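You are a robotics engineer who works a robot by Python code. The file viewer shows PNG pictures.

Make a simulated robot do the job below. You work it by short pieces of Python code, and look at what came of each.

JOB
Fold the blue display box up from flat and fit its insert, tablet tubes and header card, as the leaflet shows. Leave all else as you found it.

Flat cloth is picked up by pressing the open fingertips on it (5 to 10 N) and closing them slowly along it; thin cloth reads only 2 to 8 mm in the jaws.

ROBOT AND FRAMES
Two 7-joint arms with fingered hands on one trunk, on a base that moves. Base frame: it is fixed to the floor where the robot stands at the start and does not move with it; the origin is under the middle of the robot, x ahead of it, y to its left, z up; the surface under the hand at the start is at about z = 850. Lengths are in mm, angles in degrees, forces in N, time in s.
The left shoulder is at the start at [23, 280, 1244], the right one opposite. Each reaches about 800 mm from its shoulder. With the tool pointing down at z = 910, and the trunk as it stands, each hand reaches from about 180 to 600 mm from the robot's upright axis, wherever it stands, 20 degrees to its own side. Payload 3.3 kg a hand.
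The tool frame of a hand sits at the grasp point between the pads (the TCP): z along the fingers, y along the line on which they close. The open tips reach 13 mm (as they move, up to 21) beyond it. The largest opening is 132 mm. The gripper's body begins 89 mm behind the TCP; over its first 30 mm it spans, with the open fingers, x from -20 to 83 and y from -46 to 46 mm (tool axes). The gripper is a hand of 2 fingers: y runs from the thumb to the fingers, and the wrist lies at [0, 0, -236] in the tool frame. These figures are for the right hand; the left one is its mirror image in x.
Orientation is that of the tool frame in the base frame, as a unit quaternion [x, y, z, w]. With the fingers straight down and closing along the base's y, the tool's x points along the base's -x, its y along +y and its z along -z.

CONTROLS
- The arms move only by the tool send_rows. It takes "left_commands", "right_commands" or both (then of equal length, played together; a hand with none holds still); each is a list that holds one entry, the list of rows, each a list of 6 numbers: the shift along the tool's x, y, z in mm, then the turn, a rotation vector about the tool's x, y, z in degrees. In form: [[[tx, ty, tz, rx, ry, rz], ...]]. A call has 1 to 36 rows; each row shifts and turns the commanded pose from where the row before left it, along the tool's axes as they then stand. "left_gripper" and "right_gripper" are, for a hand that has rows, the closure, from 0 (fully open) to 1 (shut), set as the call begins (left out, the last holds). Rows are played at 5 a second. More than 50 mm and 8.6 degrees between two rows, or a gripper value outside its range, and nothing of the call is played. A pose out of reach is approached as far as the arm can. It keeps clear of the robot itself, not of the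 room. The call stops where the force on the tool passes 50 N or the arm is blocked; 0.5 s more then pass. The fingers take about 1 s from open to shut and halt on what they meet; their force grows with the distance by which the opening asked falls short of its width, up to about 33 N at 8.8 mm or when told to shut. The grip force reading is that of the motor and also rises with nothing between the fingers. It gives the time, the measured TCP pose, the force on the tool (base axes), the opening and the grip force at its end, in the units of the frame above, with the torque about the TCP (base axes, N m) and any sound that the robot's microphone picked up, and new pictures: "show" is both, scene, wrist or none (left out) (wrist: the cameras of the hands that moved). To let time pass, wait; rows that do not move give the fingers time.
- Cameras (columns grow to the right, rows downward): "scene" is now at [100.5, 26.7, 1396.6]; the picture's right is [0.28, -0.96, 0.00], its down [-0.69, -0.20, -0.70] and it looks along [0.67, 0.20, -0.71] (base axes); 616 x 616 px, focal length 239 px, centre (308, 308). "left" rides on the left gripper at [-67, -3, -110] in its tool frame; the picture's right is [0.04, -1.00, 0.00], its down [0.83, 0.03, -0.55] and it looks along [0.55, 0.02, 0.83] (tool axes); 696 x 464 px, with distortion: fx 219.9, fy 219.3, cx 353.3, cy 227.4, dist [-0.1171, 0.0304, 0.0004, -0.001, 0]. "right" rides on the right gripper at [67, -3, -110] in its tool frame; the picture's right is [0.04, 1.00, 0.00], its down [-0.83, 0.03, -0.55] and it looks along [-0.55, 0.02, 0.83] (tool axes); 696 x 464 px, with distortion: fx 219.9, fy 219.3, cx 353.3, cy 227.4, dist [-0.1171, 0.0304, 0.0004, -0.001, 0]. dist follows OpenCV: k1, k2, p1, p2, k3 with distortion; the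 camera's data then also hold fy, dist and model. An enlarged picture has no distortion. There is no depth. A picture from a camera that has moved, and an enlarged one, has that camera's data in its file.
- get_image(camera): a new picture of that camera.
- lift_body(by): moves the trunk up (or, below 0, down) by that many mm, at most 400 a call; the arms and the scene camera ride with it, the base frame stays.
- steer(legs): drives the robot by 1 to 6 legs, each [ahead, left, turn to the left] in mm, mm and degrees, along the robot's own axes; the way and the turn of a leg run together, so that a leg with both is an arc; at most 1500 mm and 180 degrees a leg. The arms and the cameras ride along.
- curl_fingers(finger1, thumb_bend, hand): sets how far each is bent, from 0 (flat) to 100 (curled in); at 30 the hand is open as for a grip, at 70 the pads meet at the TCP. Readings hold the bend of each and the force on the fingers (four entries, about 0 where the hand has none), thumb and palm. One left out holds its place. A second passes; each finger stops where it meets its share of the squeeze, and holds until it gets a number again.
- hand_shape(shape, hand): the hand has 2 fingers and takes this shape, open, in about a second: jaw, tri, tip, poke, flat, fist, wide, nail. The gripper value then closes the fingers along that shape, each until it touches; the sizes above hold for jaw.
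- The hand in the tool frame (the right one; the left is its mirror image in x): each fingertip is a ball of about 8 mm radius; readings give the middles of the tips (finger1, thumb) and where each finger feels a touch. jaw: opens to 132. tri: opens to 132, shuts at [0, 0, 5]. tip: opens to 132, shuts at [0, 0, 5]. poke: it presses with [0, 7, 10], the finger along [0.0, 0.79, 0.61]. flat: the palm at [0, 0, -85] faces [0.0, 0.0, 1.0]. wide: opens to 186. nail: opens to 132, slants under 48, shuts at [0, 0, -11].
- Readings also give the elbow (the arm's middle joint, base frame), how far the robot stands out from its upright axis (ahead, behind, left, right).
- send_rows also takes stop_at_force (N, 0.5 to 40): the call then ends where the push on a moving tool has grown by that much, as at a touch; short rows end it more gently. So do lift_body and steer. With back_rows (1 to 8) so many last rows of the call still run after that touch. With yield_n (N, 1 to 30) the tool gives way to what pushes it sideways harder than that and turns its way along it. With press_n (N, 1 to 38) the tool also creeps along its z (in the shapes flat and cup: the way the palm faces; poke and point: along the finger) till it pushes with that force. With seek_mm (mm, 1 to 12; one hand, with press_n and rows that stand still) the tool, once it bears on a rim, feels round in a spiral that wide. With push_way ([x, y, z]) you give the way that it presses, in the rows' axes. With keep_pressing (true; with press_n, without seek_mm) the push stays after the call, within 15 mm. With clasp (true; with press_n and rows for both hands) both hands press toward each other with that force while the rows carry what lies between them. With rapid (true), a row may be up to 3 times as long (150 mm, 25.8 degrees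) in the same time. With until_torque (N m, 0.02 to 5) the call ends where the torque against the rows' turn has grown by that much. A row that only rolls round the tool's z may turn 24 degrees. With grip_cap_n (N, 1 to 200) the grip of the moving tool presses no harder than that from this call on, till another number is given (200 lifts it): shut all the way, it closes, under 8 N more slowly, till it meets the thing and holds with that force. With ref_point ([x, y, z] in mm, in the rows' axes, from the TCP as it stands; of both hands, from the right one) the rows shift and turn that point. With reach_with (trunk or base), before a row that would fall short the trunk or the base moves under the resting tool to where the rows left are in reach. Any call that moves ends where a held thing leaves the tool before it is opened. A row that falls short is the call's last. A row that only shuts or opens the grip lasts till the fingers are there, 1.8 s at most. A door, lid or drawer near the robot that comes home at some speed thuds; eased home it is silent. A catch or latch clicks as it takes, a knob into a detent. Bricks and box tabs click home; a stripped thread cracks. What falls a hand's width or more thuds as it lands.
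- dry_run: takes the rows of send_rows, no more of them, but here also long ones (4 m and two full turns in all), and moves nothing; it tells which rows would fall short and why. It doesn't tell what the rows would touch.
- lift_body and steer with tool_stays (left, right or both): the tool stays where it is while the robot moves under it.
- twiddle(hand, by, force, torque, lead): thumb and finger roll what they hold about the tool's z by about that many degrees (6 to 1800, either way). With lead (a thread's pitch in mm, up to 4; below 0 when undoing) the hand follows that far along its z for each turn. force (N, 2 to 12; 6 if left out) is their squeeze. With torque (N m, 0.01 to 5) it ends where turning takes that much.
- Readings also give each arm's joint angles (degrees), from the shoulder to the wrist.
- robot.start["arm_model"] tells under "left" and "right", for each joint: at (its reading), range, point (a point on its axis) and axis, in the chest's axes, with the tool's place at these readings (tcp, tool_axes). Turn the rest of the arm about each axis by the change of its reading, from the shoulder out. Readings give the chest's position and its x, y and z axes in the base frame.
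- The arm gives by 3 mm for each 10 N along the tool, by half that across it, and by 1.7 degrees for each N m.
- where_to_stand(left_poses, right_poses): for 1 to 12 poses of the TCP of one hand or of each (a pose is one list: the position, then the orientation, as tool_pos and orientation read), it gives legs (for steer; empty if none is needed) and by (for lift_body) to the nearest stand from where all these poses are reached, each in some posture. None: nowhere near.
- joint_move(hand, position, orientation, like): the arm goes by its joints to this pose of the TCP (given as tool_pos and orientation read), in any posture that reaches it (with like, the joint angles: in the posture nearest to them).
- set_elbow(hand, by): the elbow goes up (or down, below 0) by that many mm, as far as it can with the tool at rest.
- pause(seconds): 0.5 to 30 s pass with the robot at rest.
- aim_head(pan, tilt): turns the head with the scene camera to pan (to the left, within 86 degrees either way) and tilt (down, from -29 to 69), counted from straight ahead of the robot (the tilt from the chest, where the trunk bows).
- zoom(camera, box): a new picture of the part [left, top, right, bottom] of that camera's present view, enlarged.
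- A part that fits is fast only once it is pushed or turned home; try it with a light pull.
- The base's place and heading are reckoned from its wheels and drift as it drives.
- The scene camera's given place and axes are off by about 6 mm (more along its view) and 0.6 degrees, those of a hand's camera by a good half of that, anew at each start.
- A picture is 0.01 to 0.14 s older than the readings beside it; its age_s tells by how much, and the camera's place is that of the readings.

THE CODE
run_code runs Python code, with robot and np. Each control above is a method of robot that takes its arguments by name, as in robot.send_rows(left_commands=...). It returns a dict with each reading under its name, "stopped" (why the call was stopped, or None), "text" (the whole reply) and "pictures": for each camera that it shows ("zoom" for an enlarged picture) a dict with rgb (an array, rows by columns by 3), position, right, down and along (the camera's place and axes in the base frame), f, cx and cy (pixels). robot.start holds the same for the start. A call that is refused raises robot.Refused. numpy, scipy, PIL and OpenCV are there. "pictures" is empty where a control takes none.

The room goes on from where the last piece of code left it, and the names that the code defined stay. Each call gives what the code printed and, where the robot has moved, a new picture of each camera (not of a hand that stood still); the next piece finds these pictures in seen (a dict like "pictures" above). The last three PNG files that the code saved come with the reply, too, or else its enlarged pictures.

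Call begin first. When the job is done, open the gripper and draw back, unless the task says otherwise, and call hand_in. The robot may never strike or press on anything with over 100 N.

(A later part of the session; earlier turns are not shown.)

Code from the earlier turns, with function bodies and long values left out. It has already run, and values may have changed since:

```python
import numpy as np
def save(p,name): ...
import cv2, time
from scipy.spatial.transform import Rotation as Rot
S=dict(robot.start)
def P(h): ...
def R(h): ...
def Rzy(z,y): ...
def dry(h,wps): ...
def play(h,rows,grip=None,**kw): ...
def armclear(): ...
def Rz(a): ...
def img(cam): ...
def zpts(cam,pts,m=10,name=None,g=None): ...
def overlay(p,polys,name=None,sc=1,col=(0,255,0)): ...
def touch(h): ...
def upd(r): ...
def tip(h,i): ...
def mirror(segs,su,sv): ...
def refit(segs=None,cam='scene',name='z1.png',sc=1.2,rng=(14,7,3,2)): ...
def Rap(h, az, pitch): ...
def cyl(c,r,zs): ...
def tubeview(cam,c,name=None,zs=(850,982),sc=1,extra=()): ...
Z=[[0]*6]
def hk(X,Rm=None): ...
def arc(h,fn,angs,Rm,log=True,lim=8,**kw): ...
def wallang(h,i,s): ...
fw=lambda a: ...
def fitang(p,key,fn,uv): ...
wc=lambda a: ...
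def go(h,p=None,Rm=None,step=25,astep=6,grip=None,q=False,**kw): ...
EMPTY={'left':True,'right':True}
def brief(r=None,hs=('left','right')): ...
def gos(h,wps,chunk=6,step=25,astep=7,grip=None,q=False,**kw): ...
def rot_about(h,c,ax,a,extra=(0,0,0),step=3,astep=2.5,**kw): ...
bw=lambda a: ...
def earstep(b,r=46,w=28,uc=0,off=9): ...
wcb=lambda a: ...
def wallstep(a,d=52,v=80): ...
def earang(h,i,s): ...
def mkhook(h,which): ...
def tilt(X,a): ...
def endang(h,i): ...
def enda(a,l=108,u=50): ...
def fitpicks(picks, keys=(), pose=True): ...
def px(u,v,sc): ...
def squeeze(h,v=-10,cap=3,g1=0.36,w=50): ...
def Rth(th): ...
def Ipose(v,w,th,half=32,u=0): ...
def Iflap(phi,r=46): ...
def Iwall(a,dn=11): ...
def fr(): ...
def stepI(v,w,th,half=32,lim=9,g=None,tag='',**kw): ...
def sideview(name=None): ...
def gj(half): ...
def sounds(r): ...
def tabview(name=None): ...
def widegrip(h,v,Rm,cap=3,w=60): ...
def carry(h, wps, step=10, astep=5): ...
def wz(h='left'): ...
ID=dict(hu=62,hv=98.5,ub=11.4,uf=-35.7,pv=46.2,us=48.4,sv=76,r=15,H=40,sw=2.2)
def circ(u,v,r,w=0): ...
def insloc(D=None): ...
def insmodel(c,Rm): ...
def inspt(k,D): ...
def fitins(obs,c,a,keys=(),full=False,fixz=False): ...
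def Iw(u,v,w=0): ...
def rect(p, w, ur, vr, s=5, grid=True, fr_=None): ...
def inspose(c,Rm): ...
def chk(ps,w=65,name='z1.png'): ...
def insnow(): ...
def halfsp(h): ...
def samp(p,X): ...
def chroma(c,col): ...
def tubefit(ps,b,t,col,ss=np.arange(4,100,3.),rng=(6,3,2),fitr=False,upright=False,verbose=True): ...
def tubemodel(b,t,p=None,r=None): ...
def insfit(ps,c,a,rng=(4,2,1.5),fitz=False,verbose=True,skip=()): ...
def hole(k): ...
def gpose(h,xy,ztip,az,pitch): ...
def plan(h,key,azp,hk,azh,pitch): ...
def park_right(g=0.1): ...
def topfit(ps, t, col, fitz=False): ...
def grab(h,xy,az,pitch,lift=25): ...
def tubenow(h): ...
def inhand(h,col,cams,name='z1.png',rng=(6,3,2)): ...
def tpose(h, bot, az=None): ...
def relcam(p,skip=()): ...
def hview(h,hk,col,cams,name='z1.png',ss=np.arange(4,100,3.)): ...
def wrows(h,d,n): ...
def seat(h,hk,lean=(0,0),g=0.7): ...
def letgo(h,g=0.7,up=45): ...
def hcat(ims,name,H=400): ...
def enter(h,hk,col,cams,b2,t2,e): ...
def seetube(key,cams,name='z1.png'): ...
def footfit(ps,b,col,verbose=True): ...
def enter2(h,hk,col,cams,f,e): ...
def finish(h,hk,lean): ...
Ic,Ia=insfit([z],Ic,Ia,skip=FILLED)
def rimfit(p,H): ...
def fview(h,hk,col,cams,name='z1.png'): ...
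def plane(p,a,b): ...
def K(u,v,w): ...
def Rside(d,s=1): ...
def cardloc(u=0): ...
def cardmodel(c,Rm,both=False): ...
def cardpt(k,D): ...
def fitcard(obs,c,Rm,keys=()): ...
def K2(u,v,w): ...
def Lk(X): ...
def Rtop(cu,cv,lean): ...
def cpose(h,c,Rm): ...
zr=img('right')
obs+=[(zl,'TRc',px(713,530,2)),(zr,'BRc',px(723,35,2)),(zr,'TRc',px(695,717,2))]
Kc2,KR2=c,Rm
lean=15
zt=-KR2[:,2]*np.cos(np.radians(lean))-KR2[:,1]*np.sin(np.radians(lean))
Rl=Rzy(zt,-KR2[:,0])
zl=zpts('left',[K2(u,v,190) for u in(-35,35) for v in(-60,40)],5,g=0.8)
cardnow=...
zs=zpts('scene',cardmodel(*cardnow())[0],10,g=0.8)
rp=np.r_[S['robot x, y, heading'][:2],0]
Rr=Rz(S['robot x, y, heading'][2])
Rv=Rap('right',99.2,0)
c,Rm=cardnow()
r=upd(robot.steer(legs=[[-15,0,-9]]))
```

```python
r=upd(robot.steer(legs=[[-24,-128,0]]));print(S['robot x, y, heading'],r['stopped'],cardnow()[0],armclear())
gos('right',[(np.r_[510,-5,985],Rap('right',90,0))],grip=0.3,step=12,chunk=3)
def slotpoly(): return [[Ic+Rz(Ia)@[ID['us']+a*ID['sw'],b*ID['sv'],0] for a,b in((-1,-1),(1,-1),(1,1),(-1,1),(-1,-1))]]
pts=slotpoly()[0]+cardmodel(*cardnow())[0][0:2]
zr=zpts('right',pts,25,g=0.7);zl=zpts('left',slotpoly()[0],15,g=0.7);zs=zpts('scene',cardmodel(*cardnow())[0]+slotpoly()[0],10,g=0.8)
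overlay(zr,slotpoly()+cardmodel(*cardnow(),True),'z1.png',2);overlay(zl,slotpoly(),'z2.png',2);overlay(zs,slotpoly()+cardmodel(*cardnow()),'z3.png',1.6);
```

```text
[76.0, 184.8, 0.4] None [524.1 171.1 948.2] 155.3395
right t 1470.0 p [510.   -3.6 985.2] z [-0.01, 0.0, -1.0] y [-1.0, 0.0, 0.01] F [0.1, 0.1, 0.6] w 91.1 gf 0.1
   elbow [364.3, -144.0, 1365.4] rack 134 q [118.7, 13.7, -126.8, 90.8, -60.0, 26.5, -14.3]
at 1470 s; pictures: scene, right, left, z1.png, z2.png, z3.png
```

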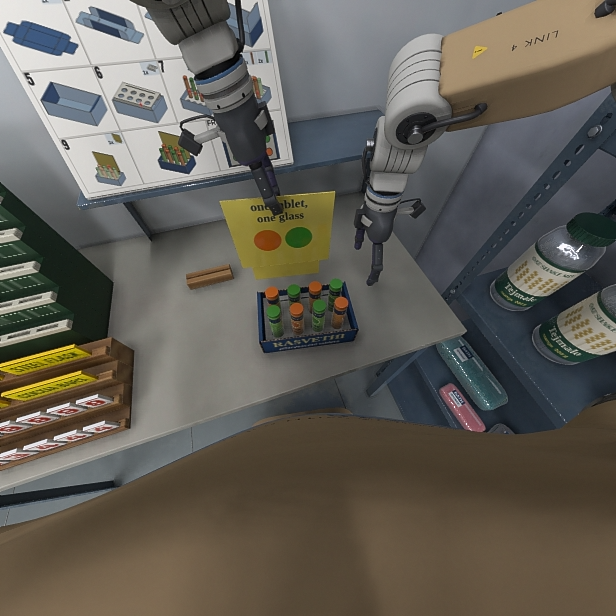

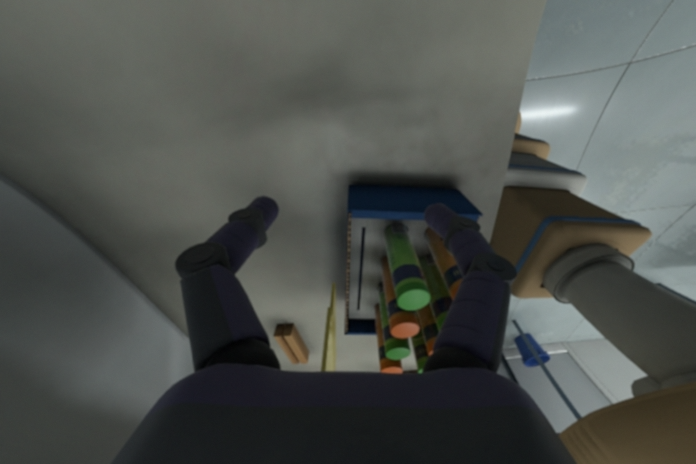

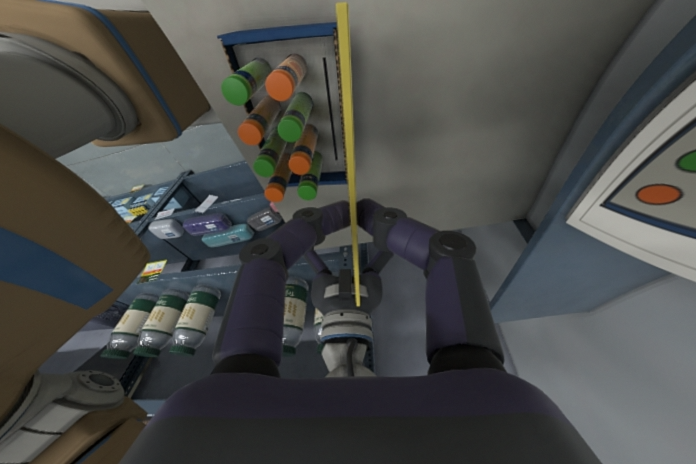

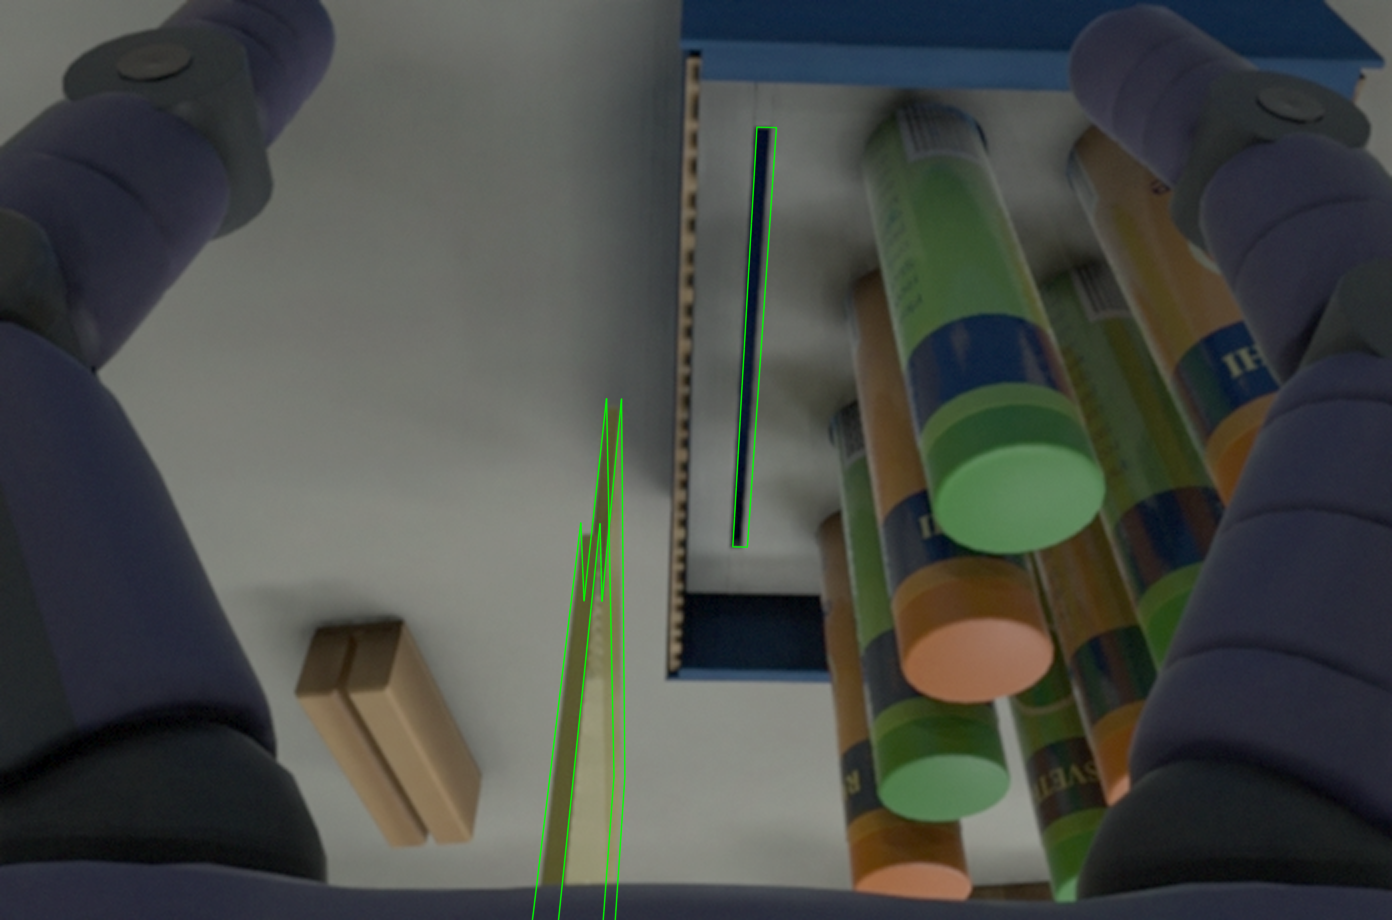

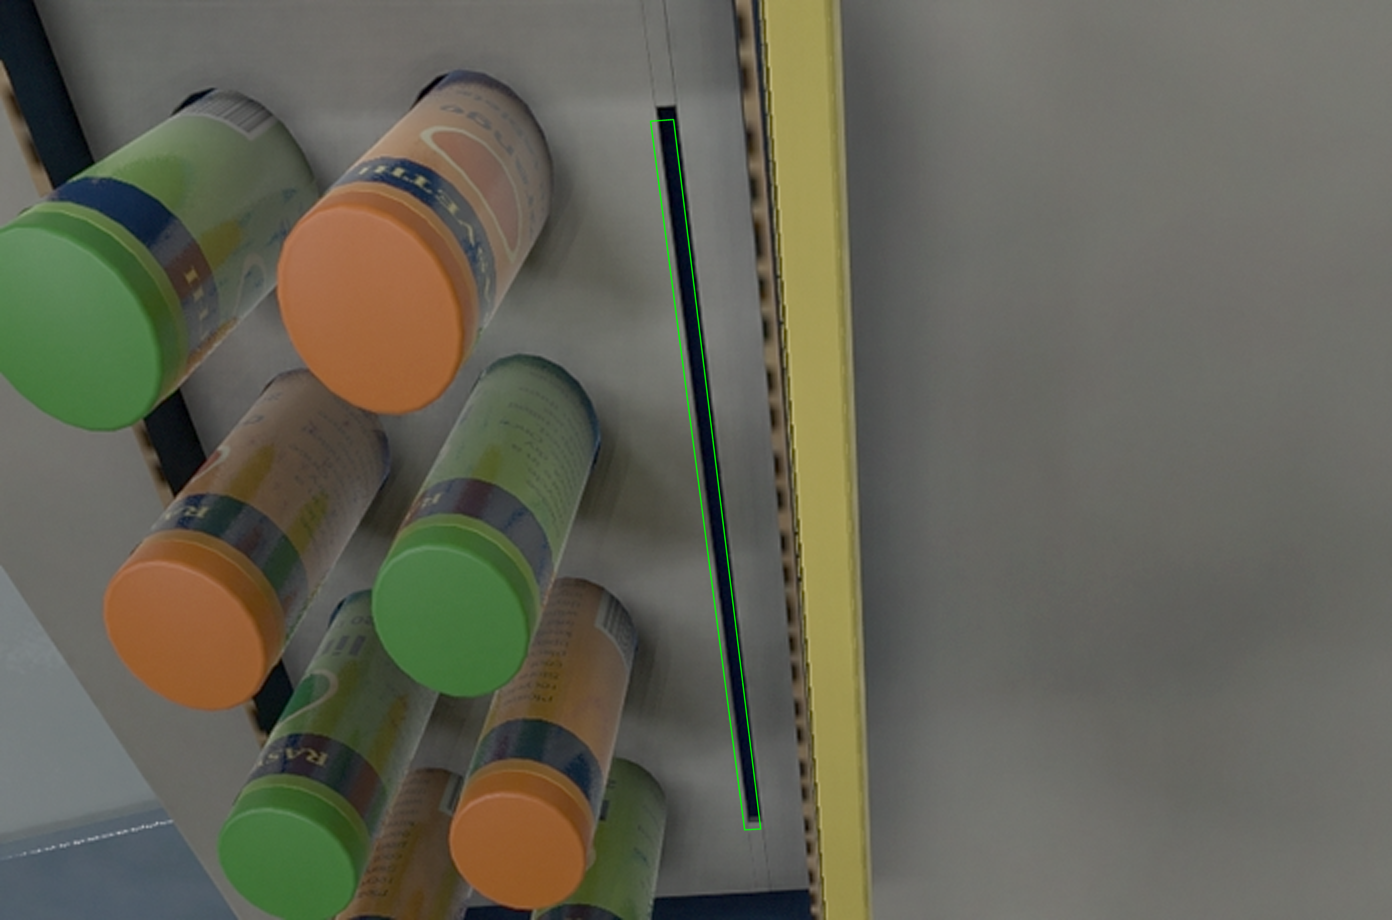

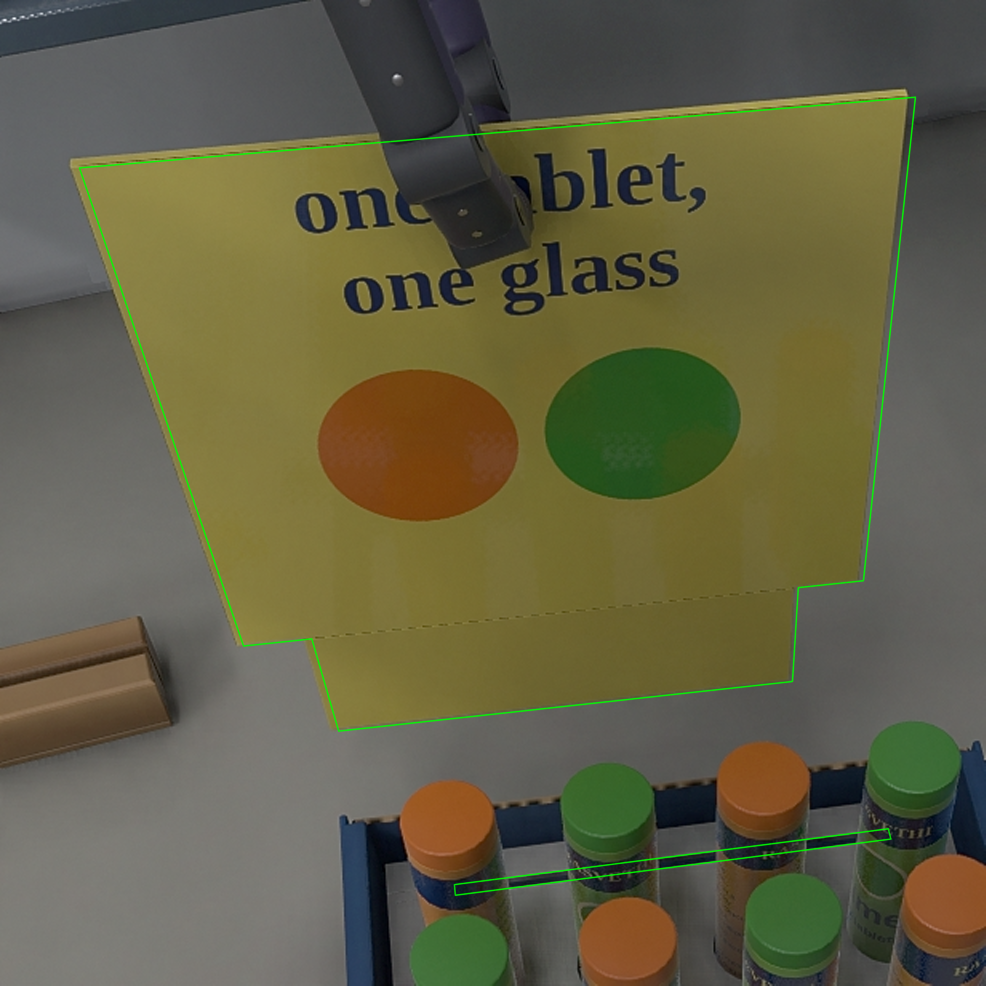

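```python
zl0=img('left')
obs=[(zs,k,px(*v,1.6)) for k,v in {'TLf':(71,167),'TRf':(907,97),'SLf':(237,645),'SRf':(858,581),'NLf':(307,638),'NRf':(797,587),'BLf':(334,729),'BRf':(792,680)}.items()]
obs+=[(zr,'BRc',px(613,406,2)),(zr,'SRc',px(589,534,2)),(zl0,'TLc',(340.8,3)),(zl0,'TRc',(357.8,306))]
c,Rm,_=fitcard(obs,*cardnow());print(cardnow()[0],Rot.from_matrix(cardnow()[1]).as_euler('ZYX',degrees=True))
CH=(R('left').T@(c-P('left')),R('left').T@Rm)
Sc=Ic+Rz(Ia)@[ID['us'],0,0];SR=Rz(Ia)
wp=[cpose('left',Sc+[0,0,45],SR),cpose('left',Sc+[0,0,9],SR)]
dry('left',wp+[cpose('left',Sc+[0,0,-41],SR)])
gos('left',wp[:1],step=8,astep=2,q=True)
r=go('left',*wp[1],step=5,stop_at_force=1.5)
def cview():
    global zr,zs
    zr=zpts('right',slotpoly()[0]+[Sc+SR@[u,-95,w] for u in(-12,12) for w in(0,50)],4,g=0.6)
    overlay(zr,[],'z1.png',2)
    zs=zpts('scene',[Sc+SR@[0,v,w] for v in(-100,100) for w in(-5,60)],4,g=0.6);overlay(zs,[],'z2.png',2)
cview();overlay(zr,slotpoly()+cardmodel(*cardnow(),True),'z3.png',2);
```

```text
[524.8 171.7 946.9] yaw,pitch,roll [-0.2  0.1 -0.3] {} res [0.6 0.2 0.6 0.5 0.1 1.  0.3 1.1 0.4 0.5 0.8 0.9]
[524.4 170.7 946.8] [0.1 0.3 0.1]
every row is in reach
left fingertips at the last pose, as now bent (base frame): [[487.0, 140.0, 1039.0], [500.0, 140.0, 1038.0]]
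left t 1474.5 p [ 493.8  140.9 1090.9] z [0.01, -0.26, -0.97] y [-1.0, -0.02, -0.0] F [0.6, 0.7, -0.1] w 7.3 gf 25.1
   elbow [338.5, 391.2, 1395.7] q [125.8, -9.7, -116.0, 70.4, -50.9, 43.3, 4.0]
at 1475 s; pictures: scene, left, z1.png, z2.png, z3.png
```

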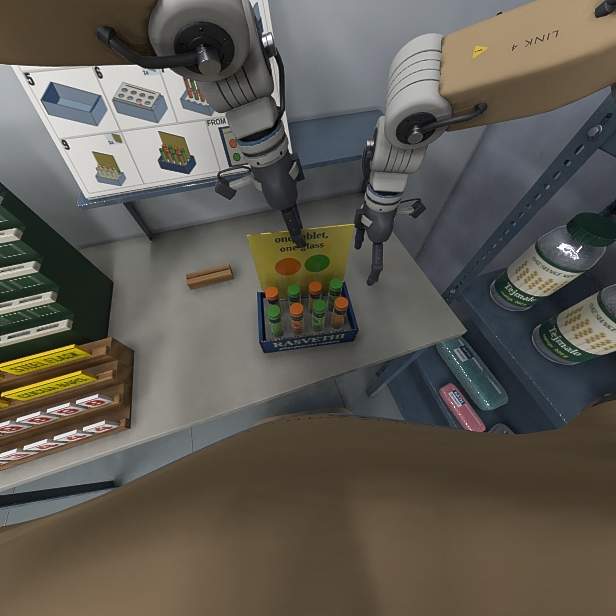

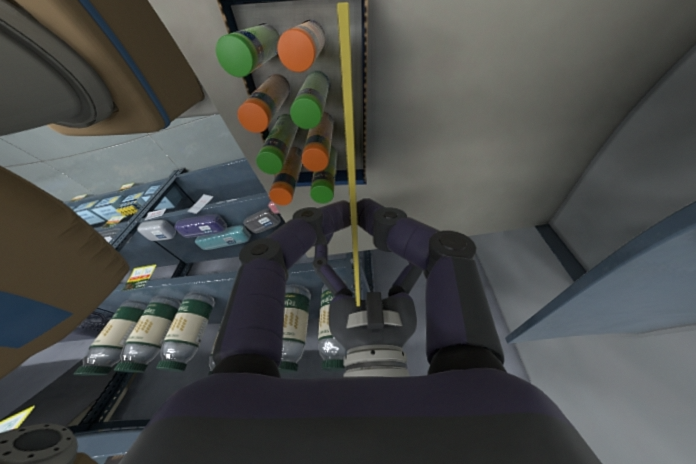

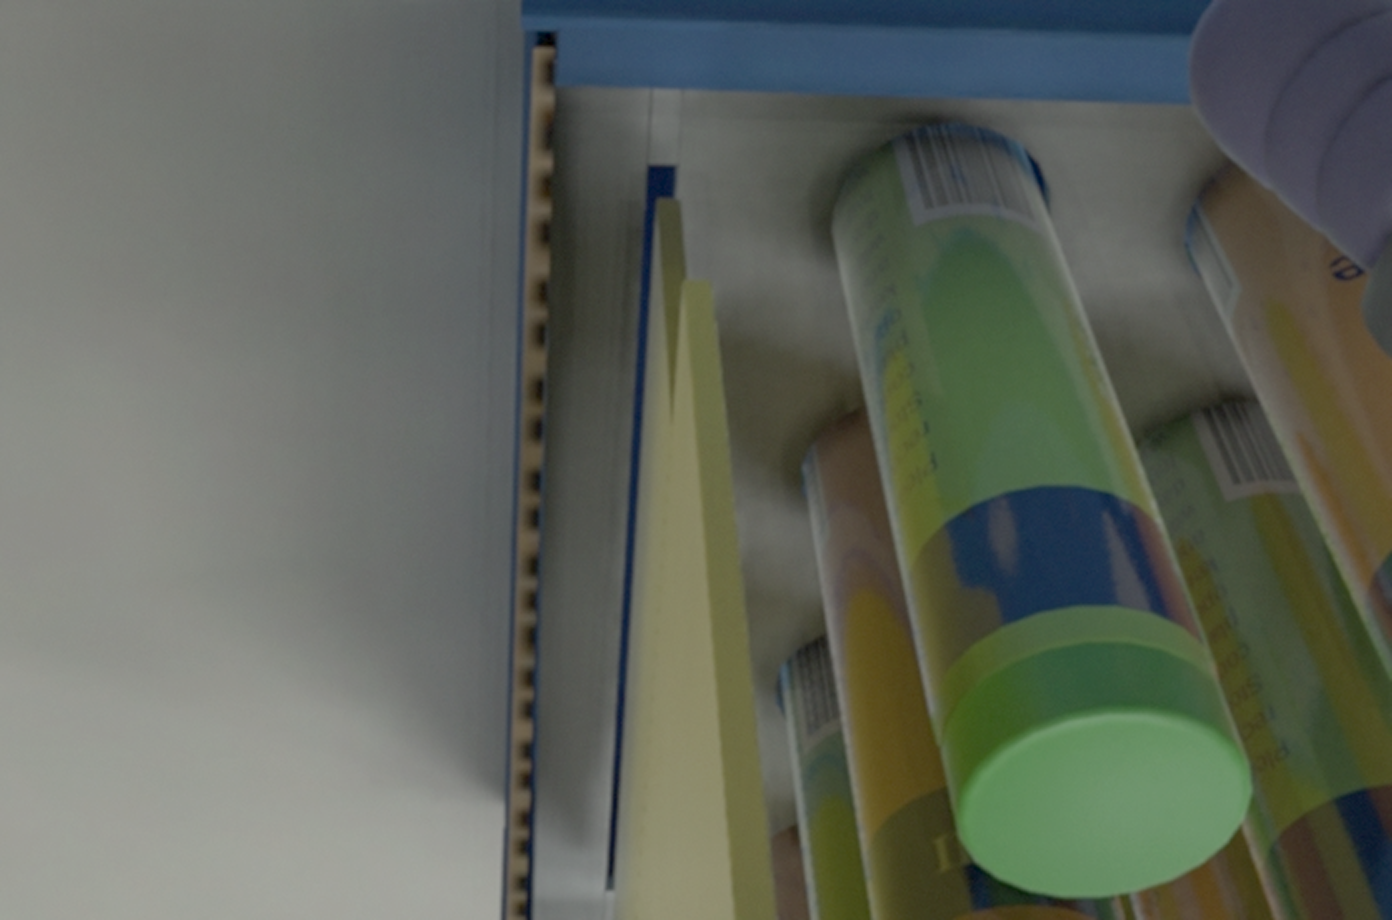

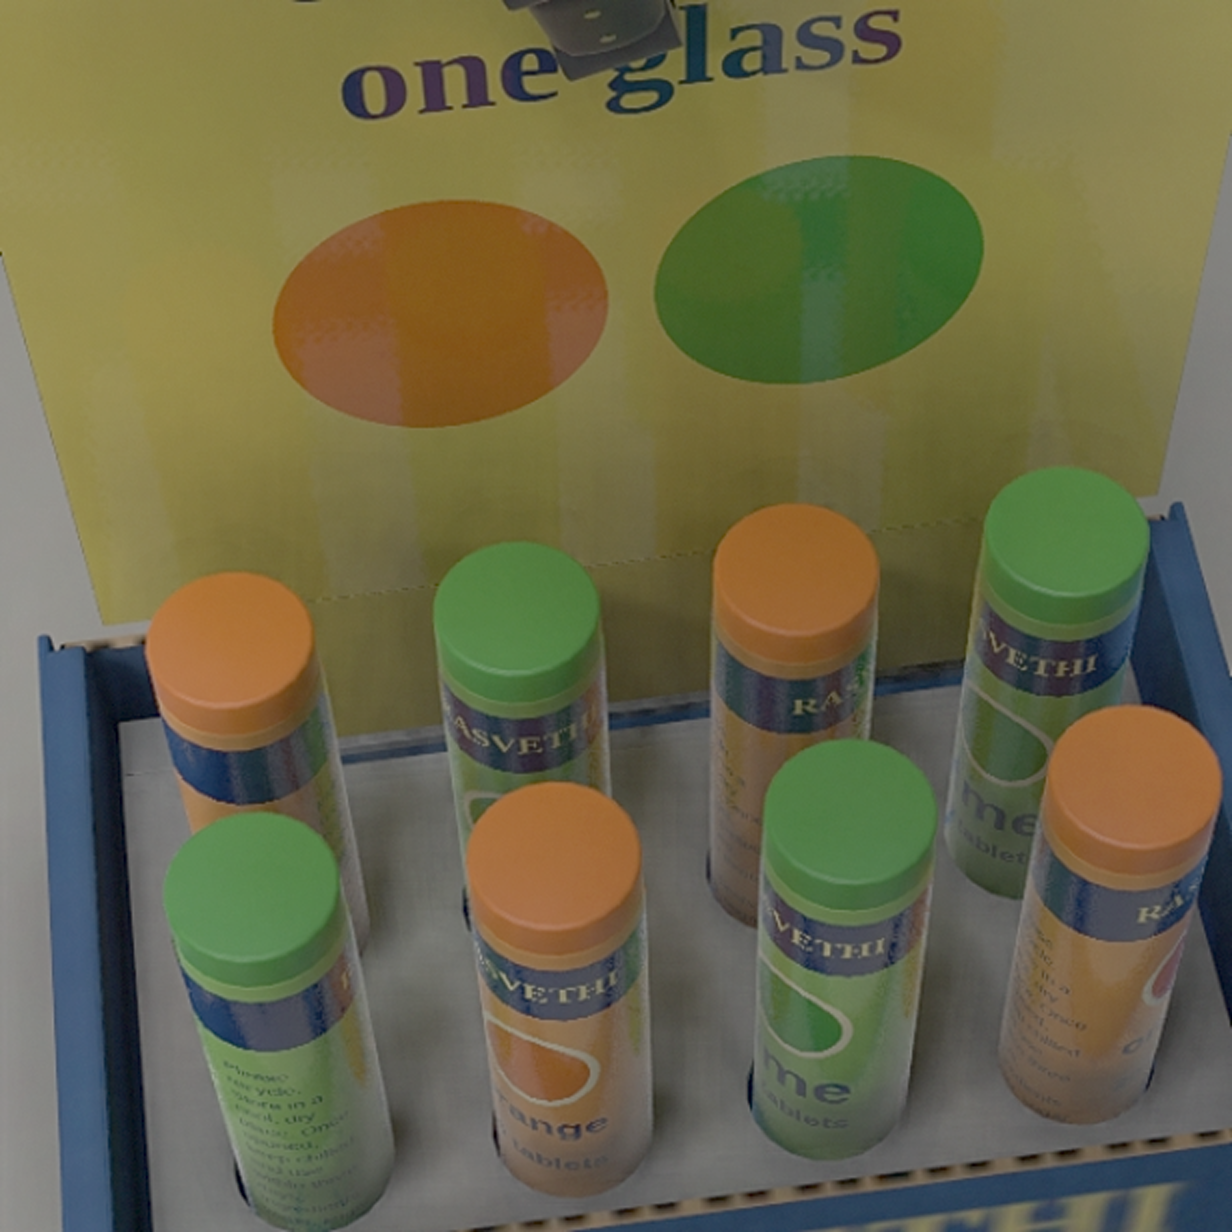

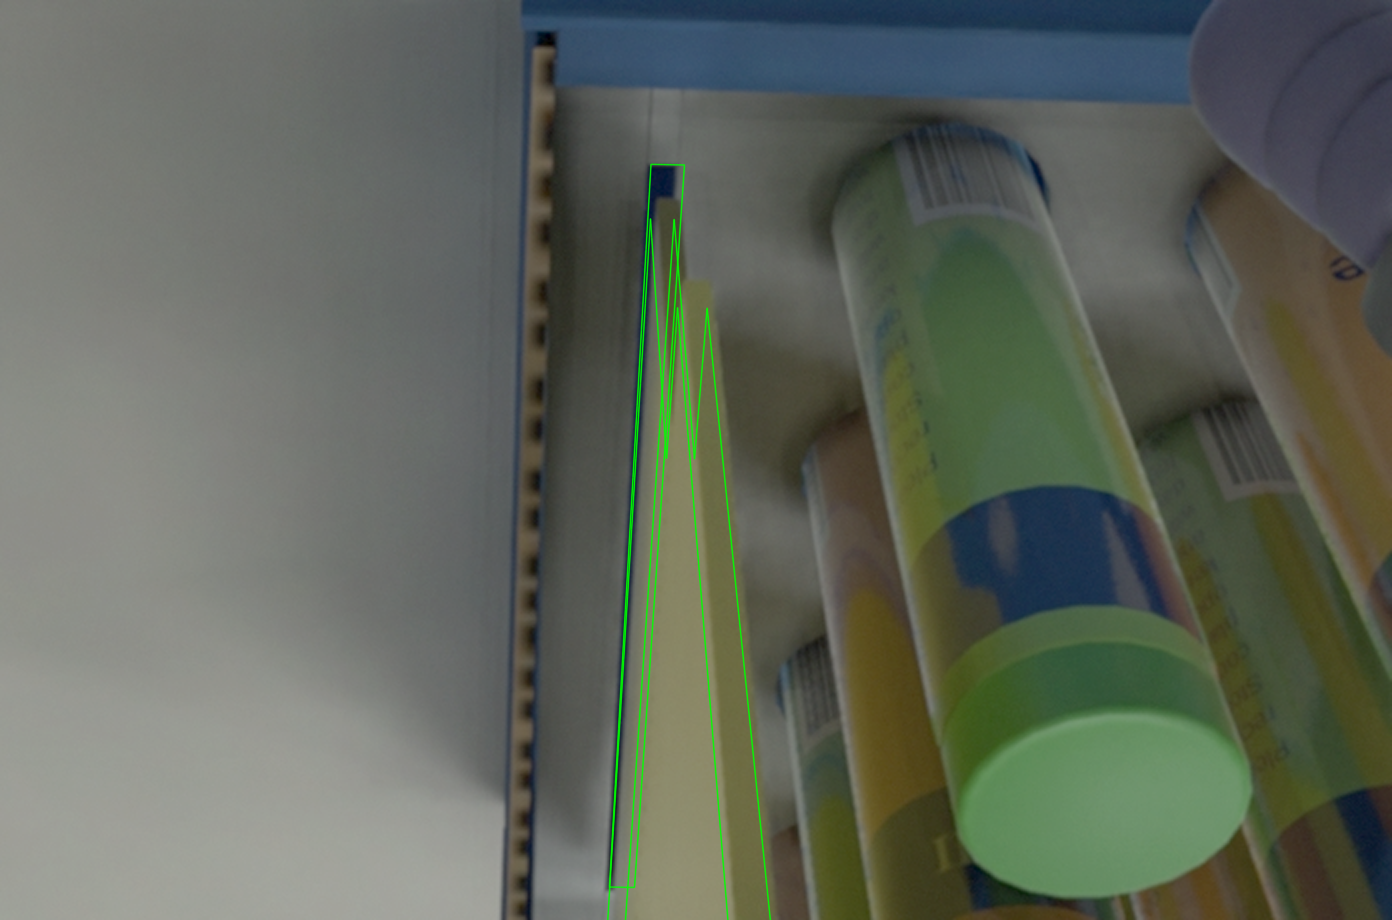

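```python
def cview():
    global zr,zs
    a=zpts('right',[Sc+SR@[u,v,0] for u in(-14,14) for v in(-82,-58)],1,g=0.6)
    b=zpts('right',[Sc+SR@[u,v,0] for u in(-14,14) for v in(45,85)],1,g=0.6)
    c=zpts('scene',[Sc+SR@[u,v,0] for u in(-8,12) for v in(-52,52)],1,g=0.6)
    zr=(a,b);zs=c
    save(np.vstack([np.hstack([a['rgb'][:460,:696],b['rgb'][:460,:696]]),cv2.resize(c['rgb'][200:420],(1392,497),interpolation=cv2.INTER_CUBIC)]),'z1.png')
    c_,R_=cardnow();print('card vs slot',SR.T@(c_-Sc),Rot.from_matrix(SR.T@R_).as_euler('ZYX',degrees=True).round(2),S['left_force'])
print('card vs slot',SR.T@(cardnow()[0]-Sc))
r=play('left',wrows('left',[0,0.7,-4.5],4),stop_at_force=1.5);print(r['stopped'])
cview()
```

```text
card vs slot [ 1.2  0.3 10. ]
None
card vs slot [0.3 0.4 4.5] [-0.1 -0.4 -0.1] [-0.1, -0.3, -0.2]
at 1476 s; pictures: scene, left, z1.png
```

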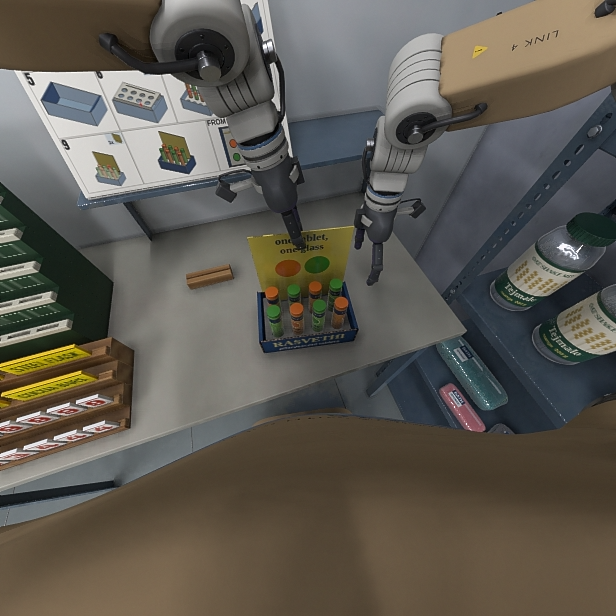

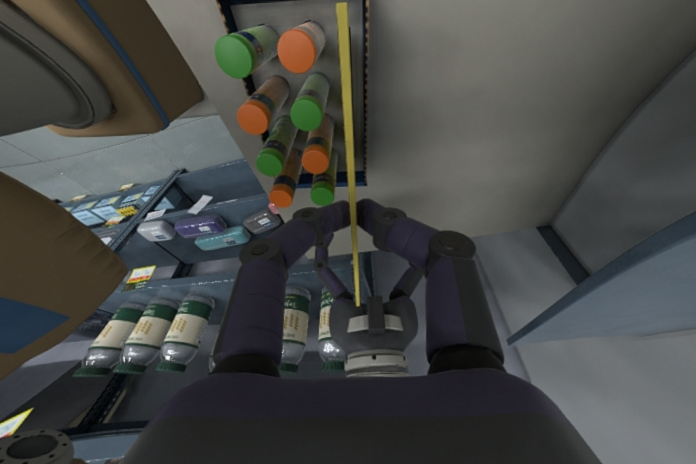

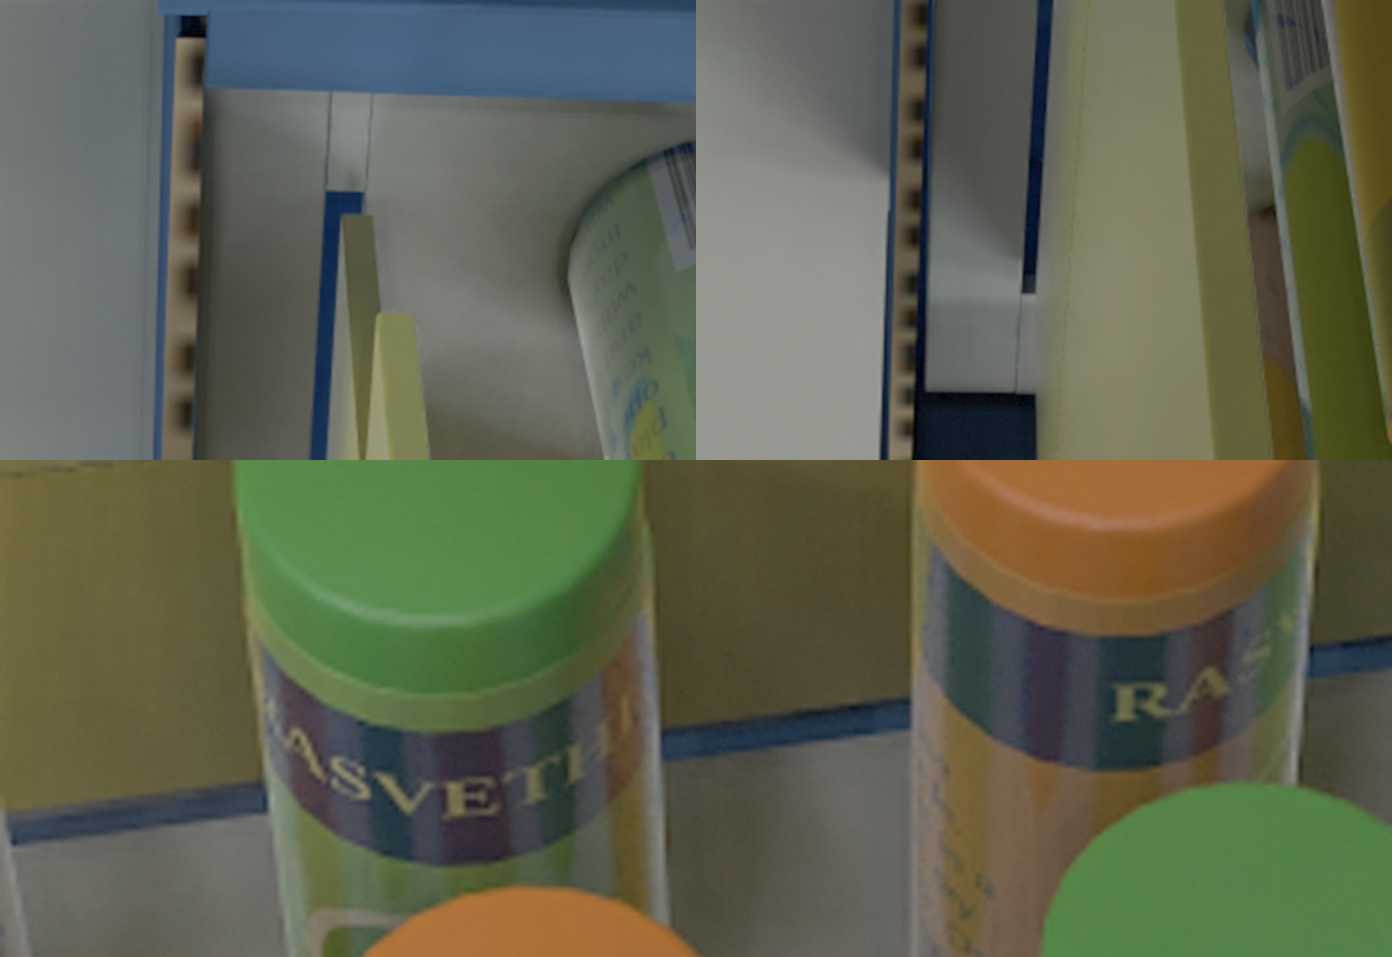

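```python
r=play('left',wrows('left',[0.8,1.5,-2],3)+Z,stop_at_force=1.5);print(r['stopped'])
cview()
```

```text
None
card vs slot [1.4 2.2 2.5] [-0.1 -0.4 -0.1] [-0.7, -0.2, 0.2]
at 1477 s; pictures: scene, z1.png
```

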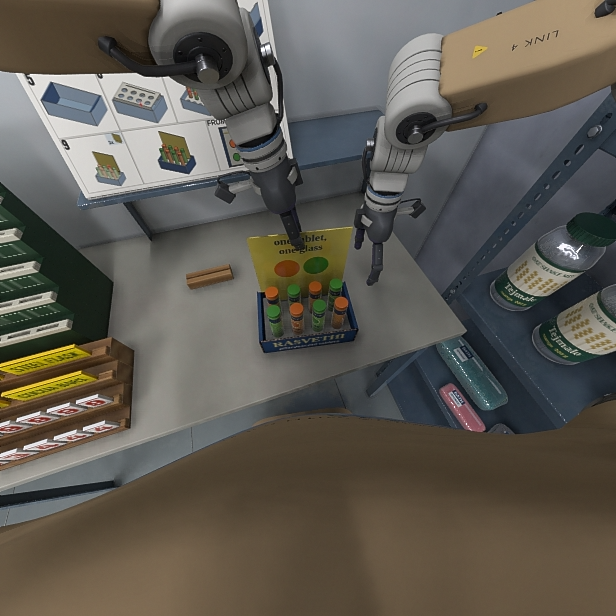

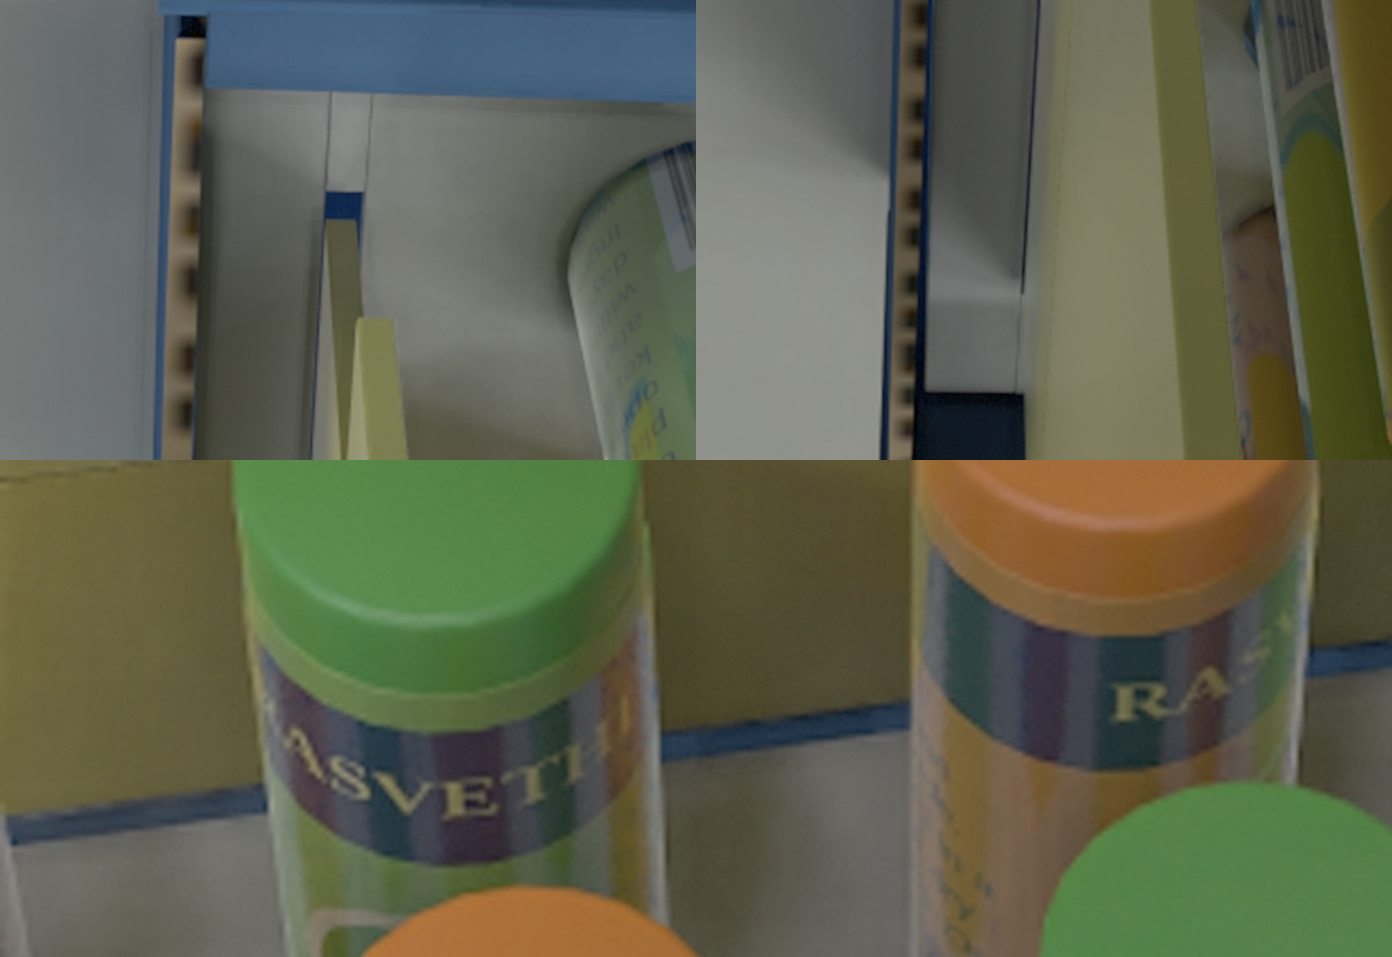

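```python
r=play('left',wrows('left',[-0.5,-0.3,-0.5],1)+wrows('left',[0,0,-9],9),stop_at_force=1.5);print(r['stopped']);sounds(r)
cview()
```

```text
None
card vs slot [ 1.3  1.5 -8.5] [-0.1 -0.2 -0.1] [-0.4, -0.3, -0.5]
at 1479 s; pictures: scene, left, z1.png
```

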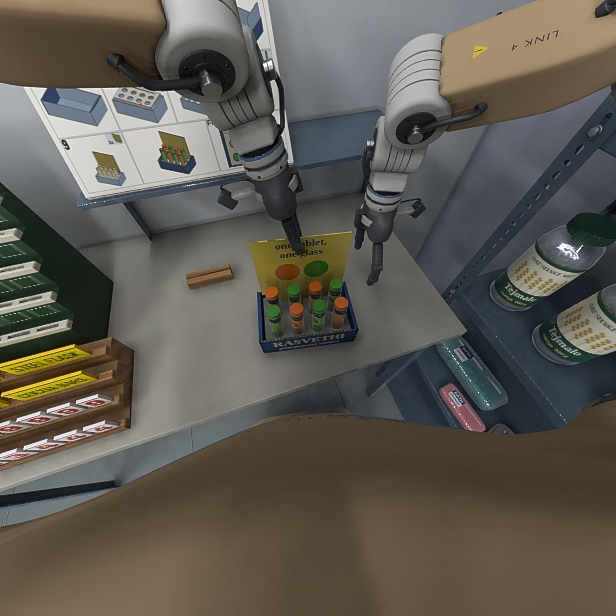

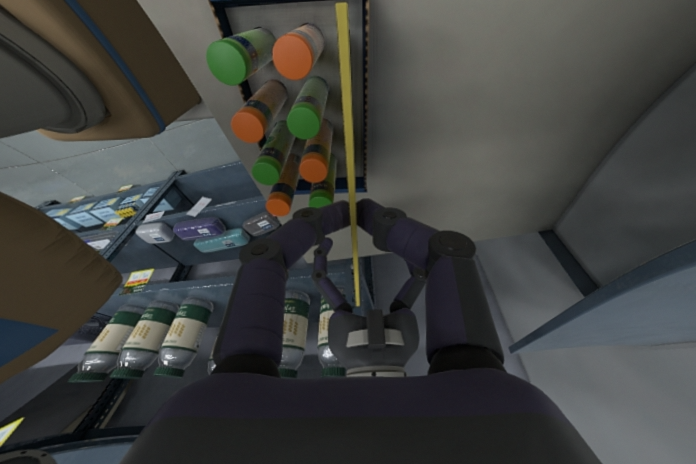

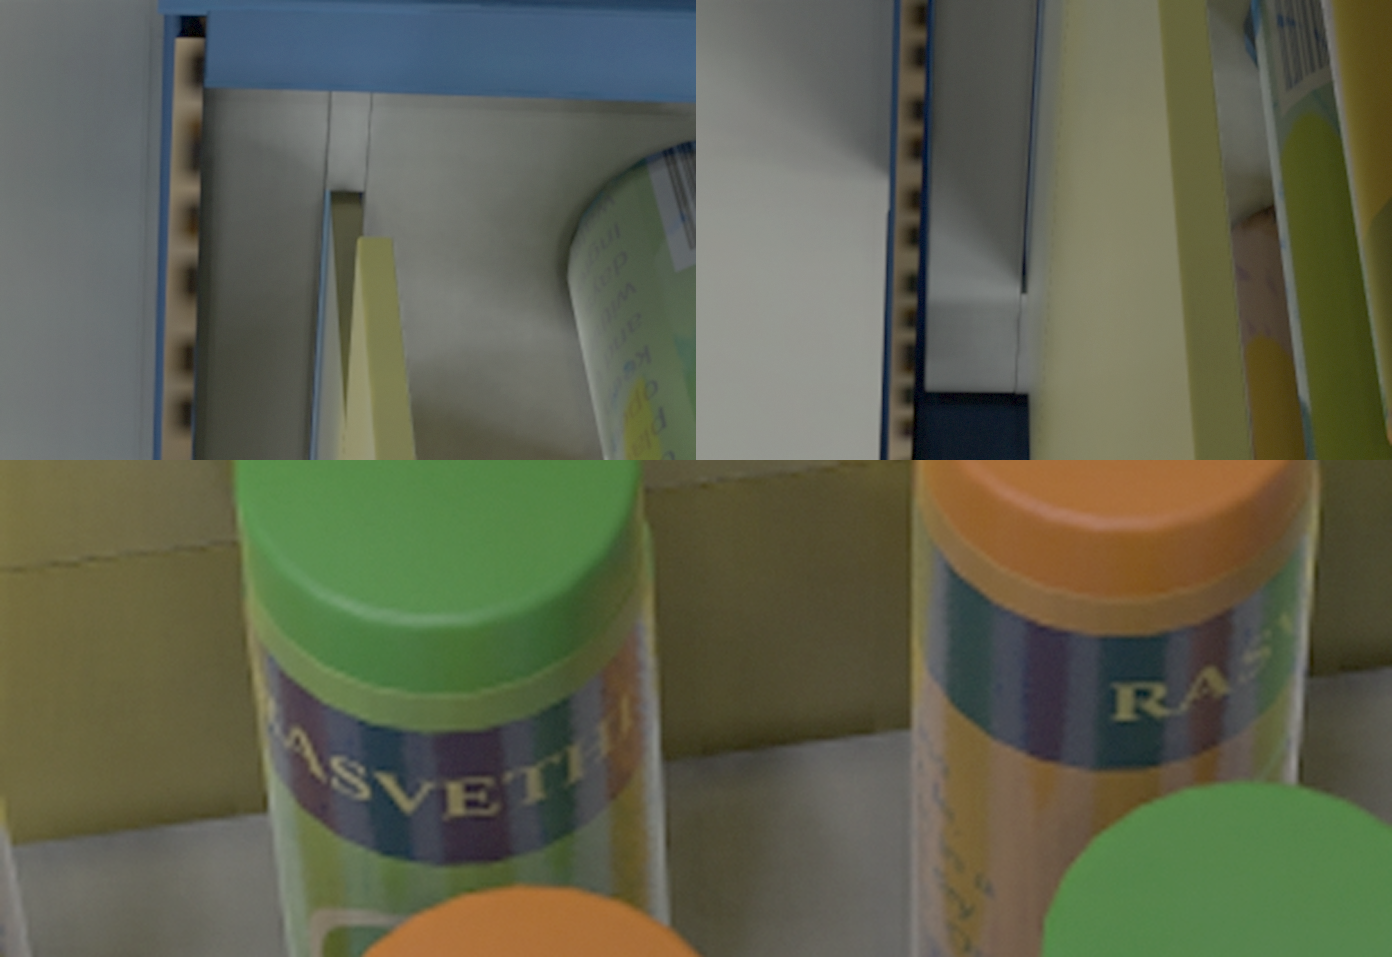

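```python
r=play('left',wrows('left',[0,0,-27],12)+wrows('left',[0,0,-12],12),stop_at_force=2.5);print(r['stopped']);sounds(r)
cview()
zr2=zpts('right',slotpoly()[0]+[Sc+SR@[u,-95,w] for u in(-12,12) for w in(0,50)],4,g=0.6);overlay(zr2,[],'z2.png',1.5);
```

```text
stopped in row 19 (left hand): the force on the tool changed by as much as was asked; the commanded pose now lies on the row's line, as far along as the tool got
card vs slot [  0.7   2.  -39.2] [-0.1 -0.2 -0.1] [-0.1, 0.4, 1.5]
at 1484 s; pictures: scene, left, z1.png, z2.png
```

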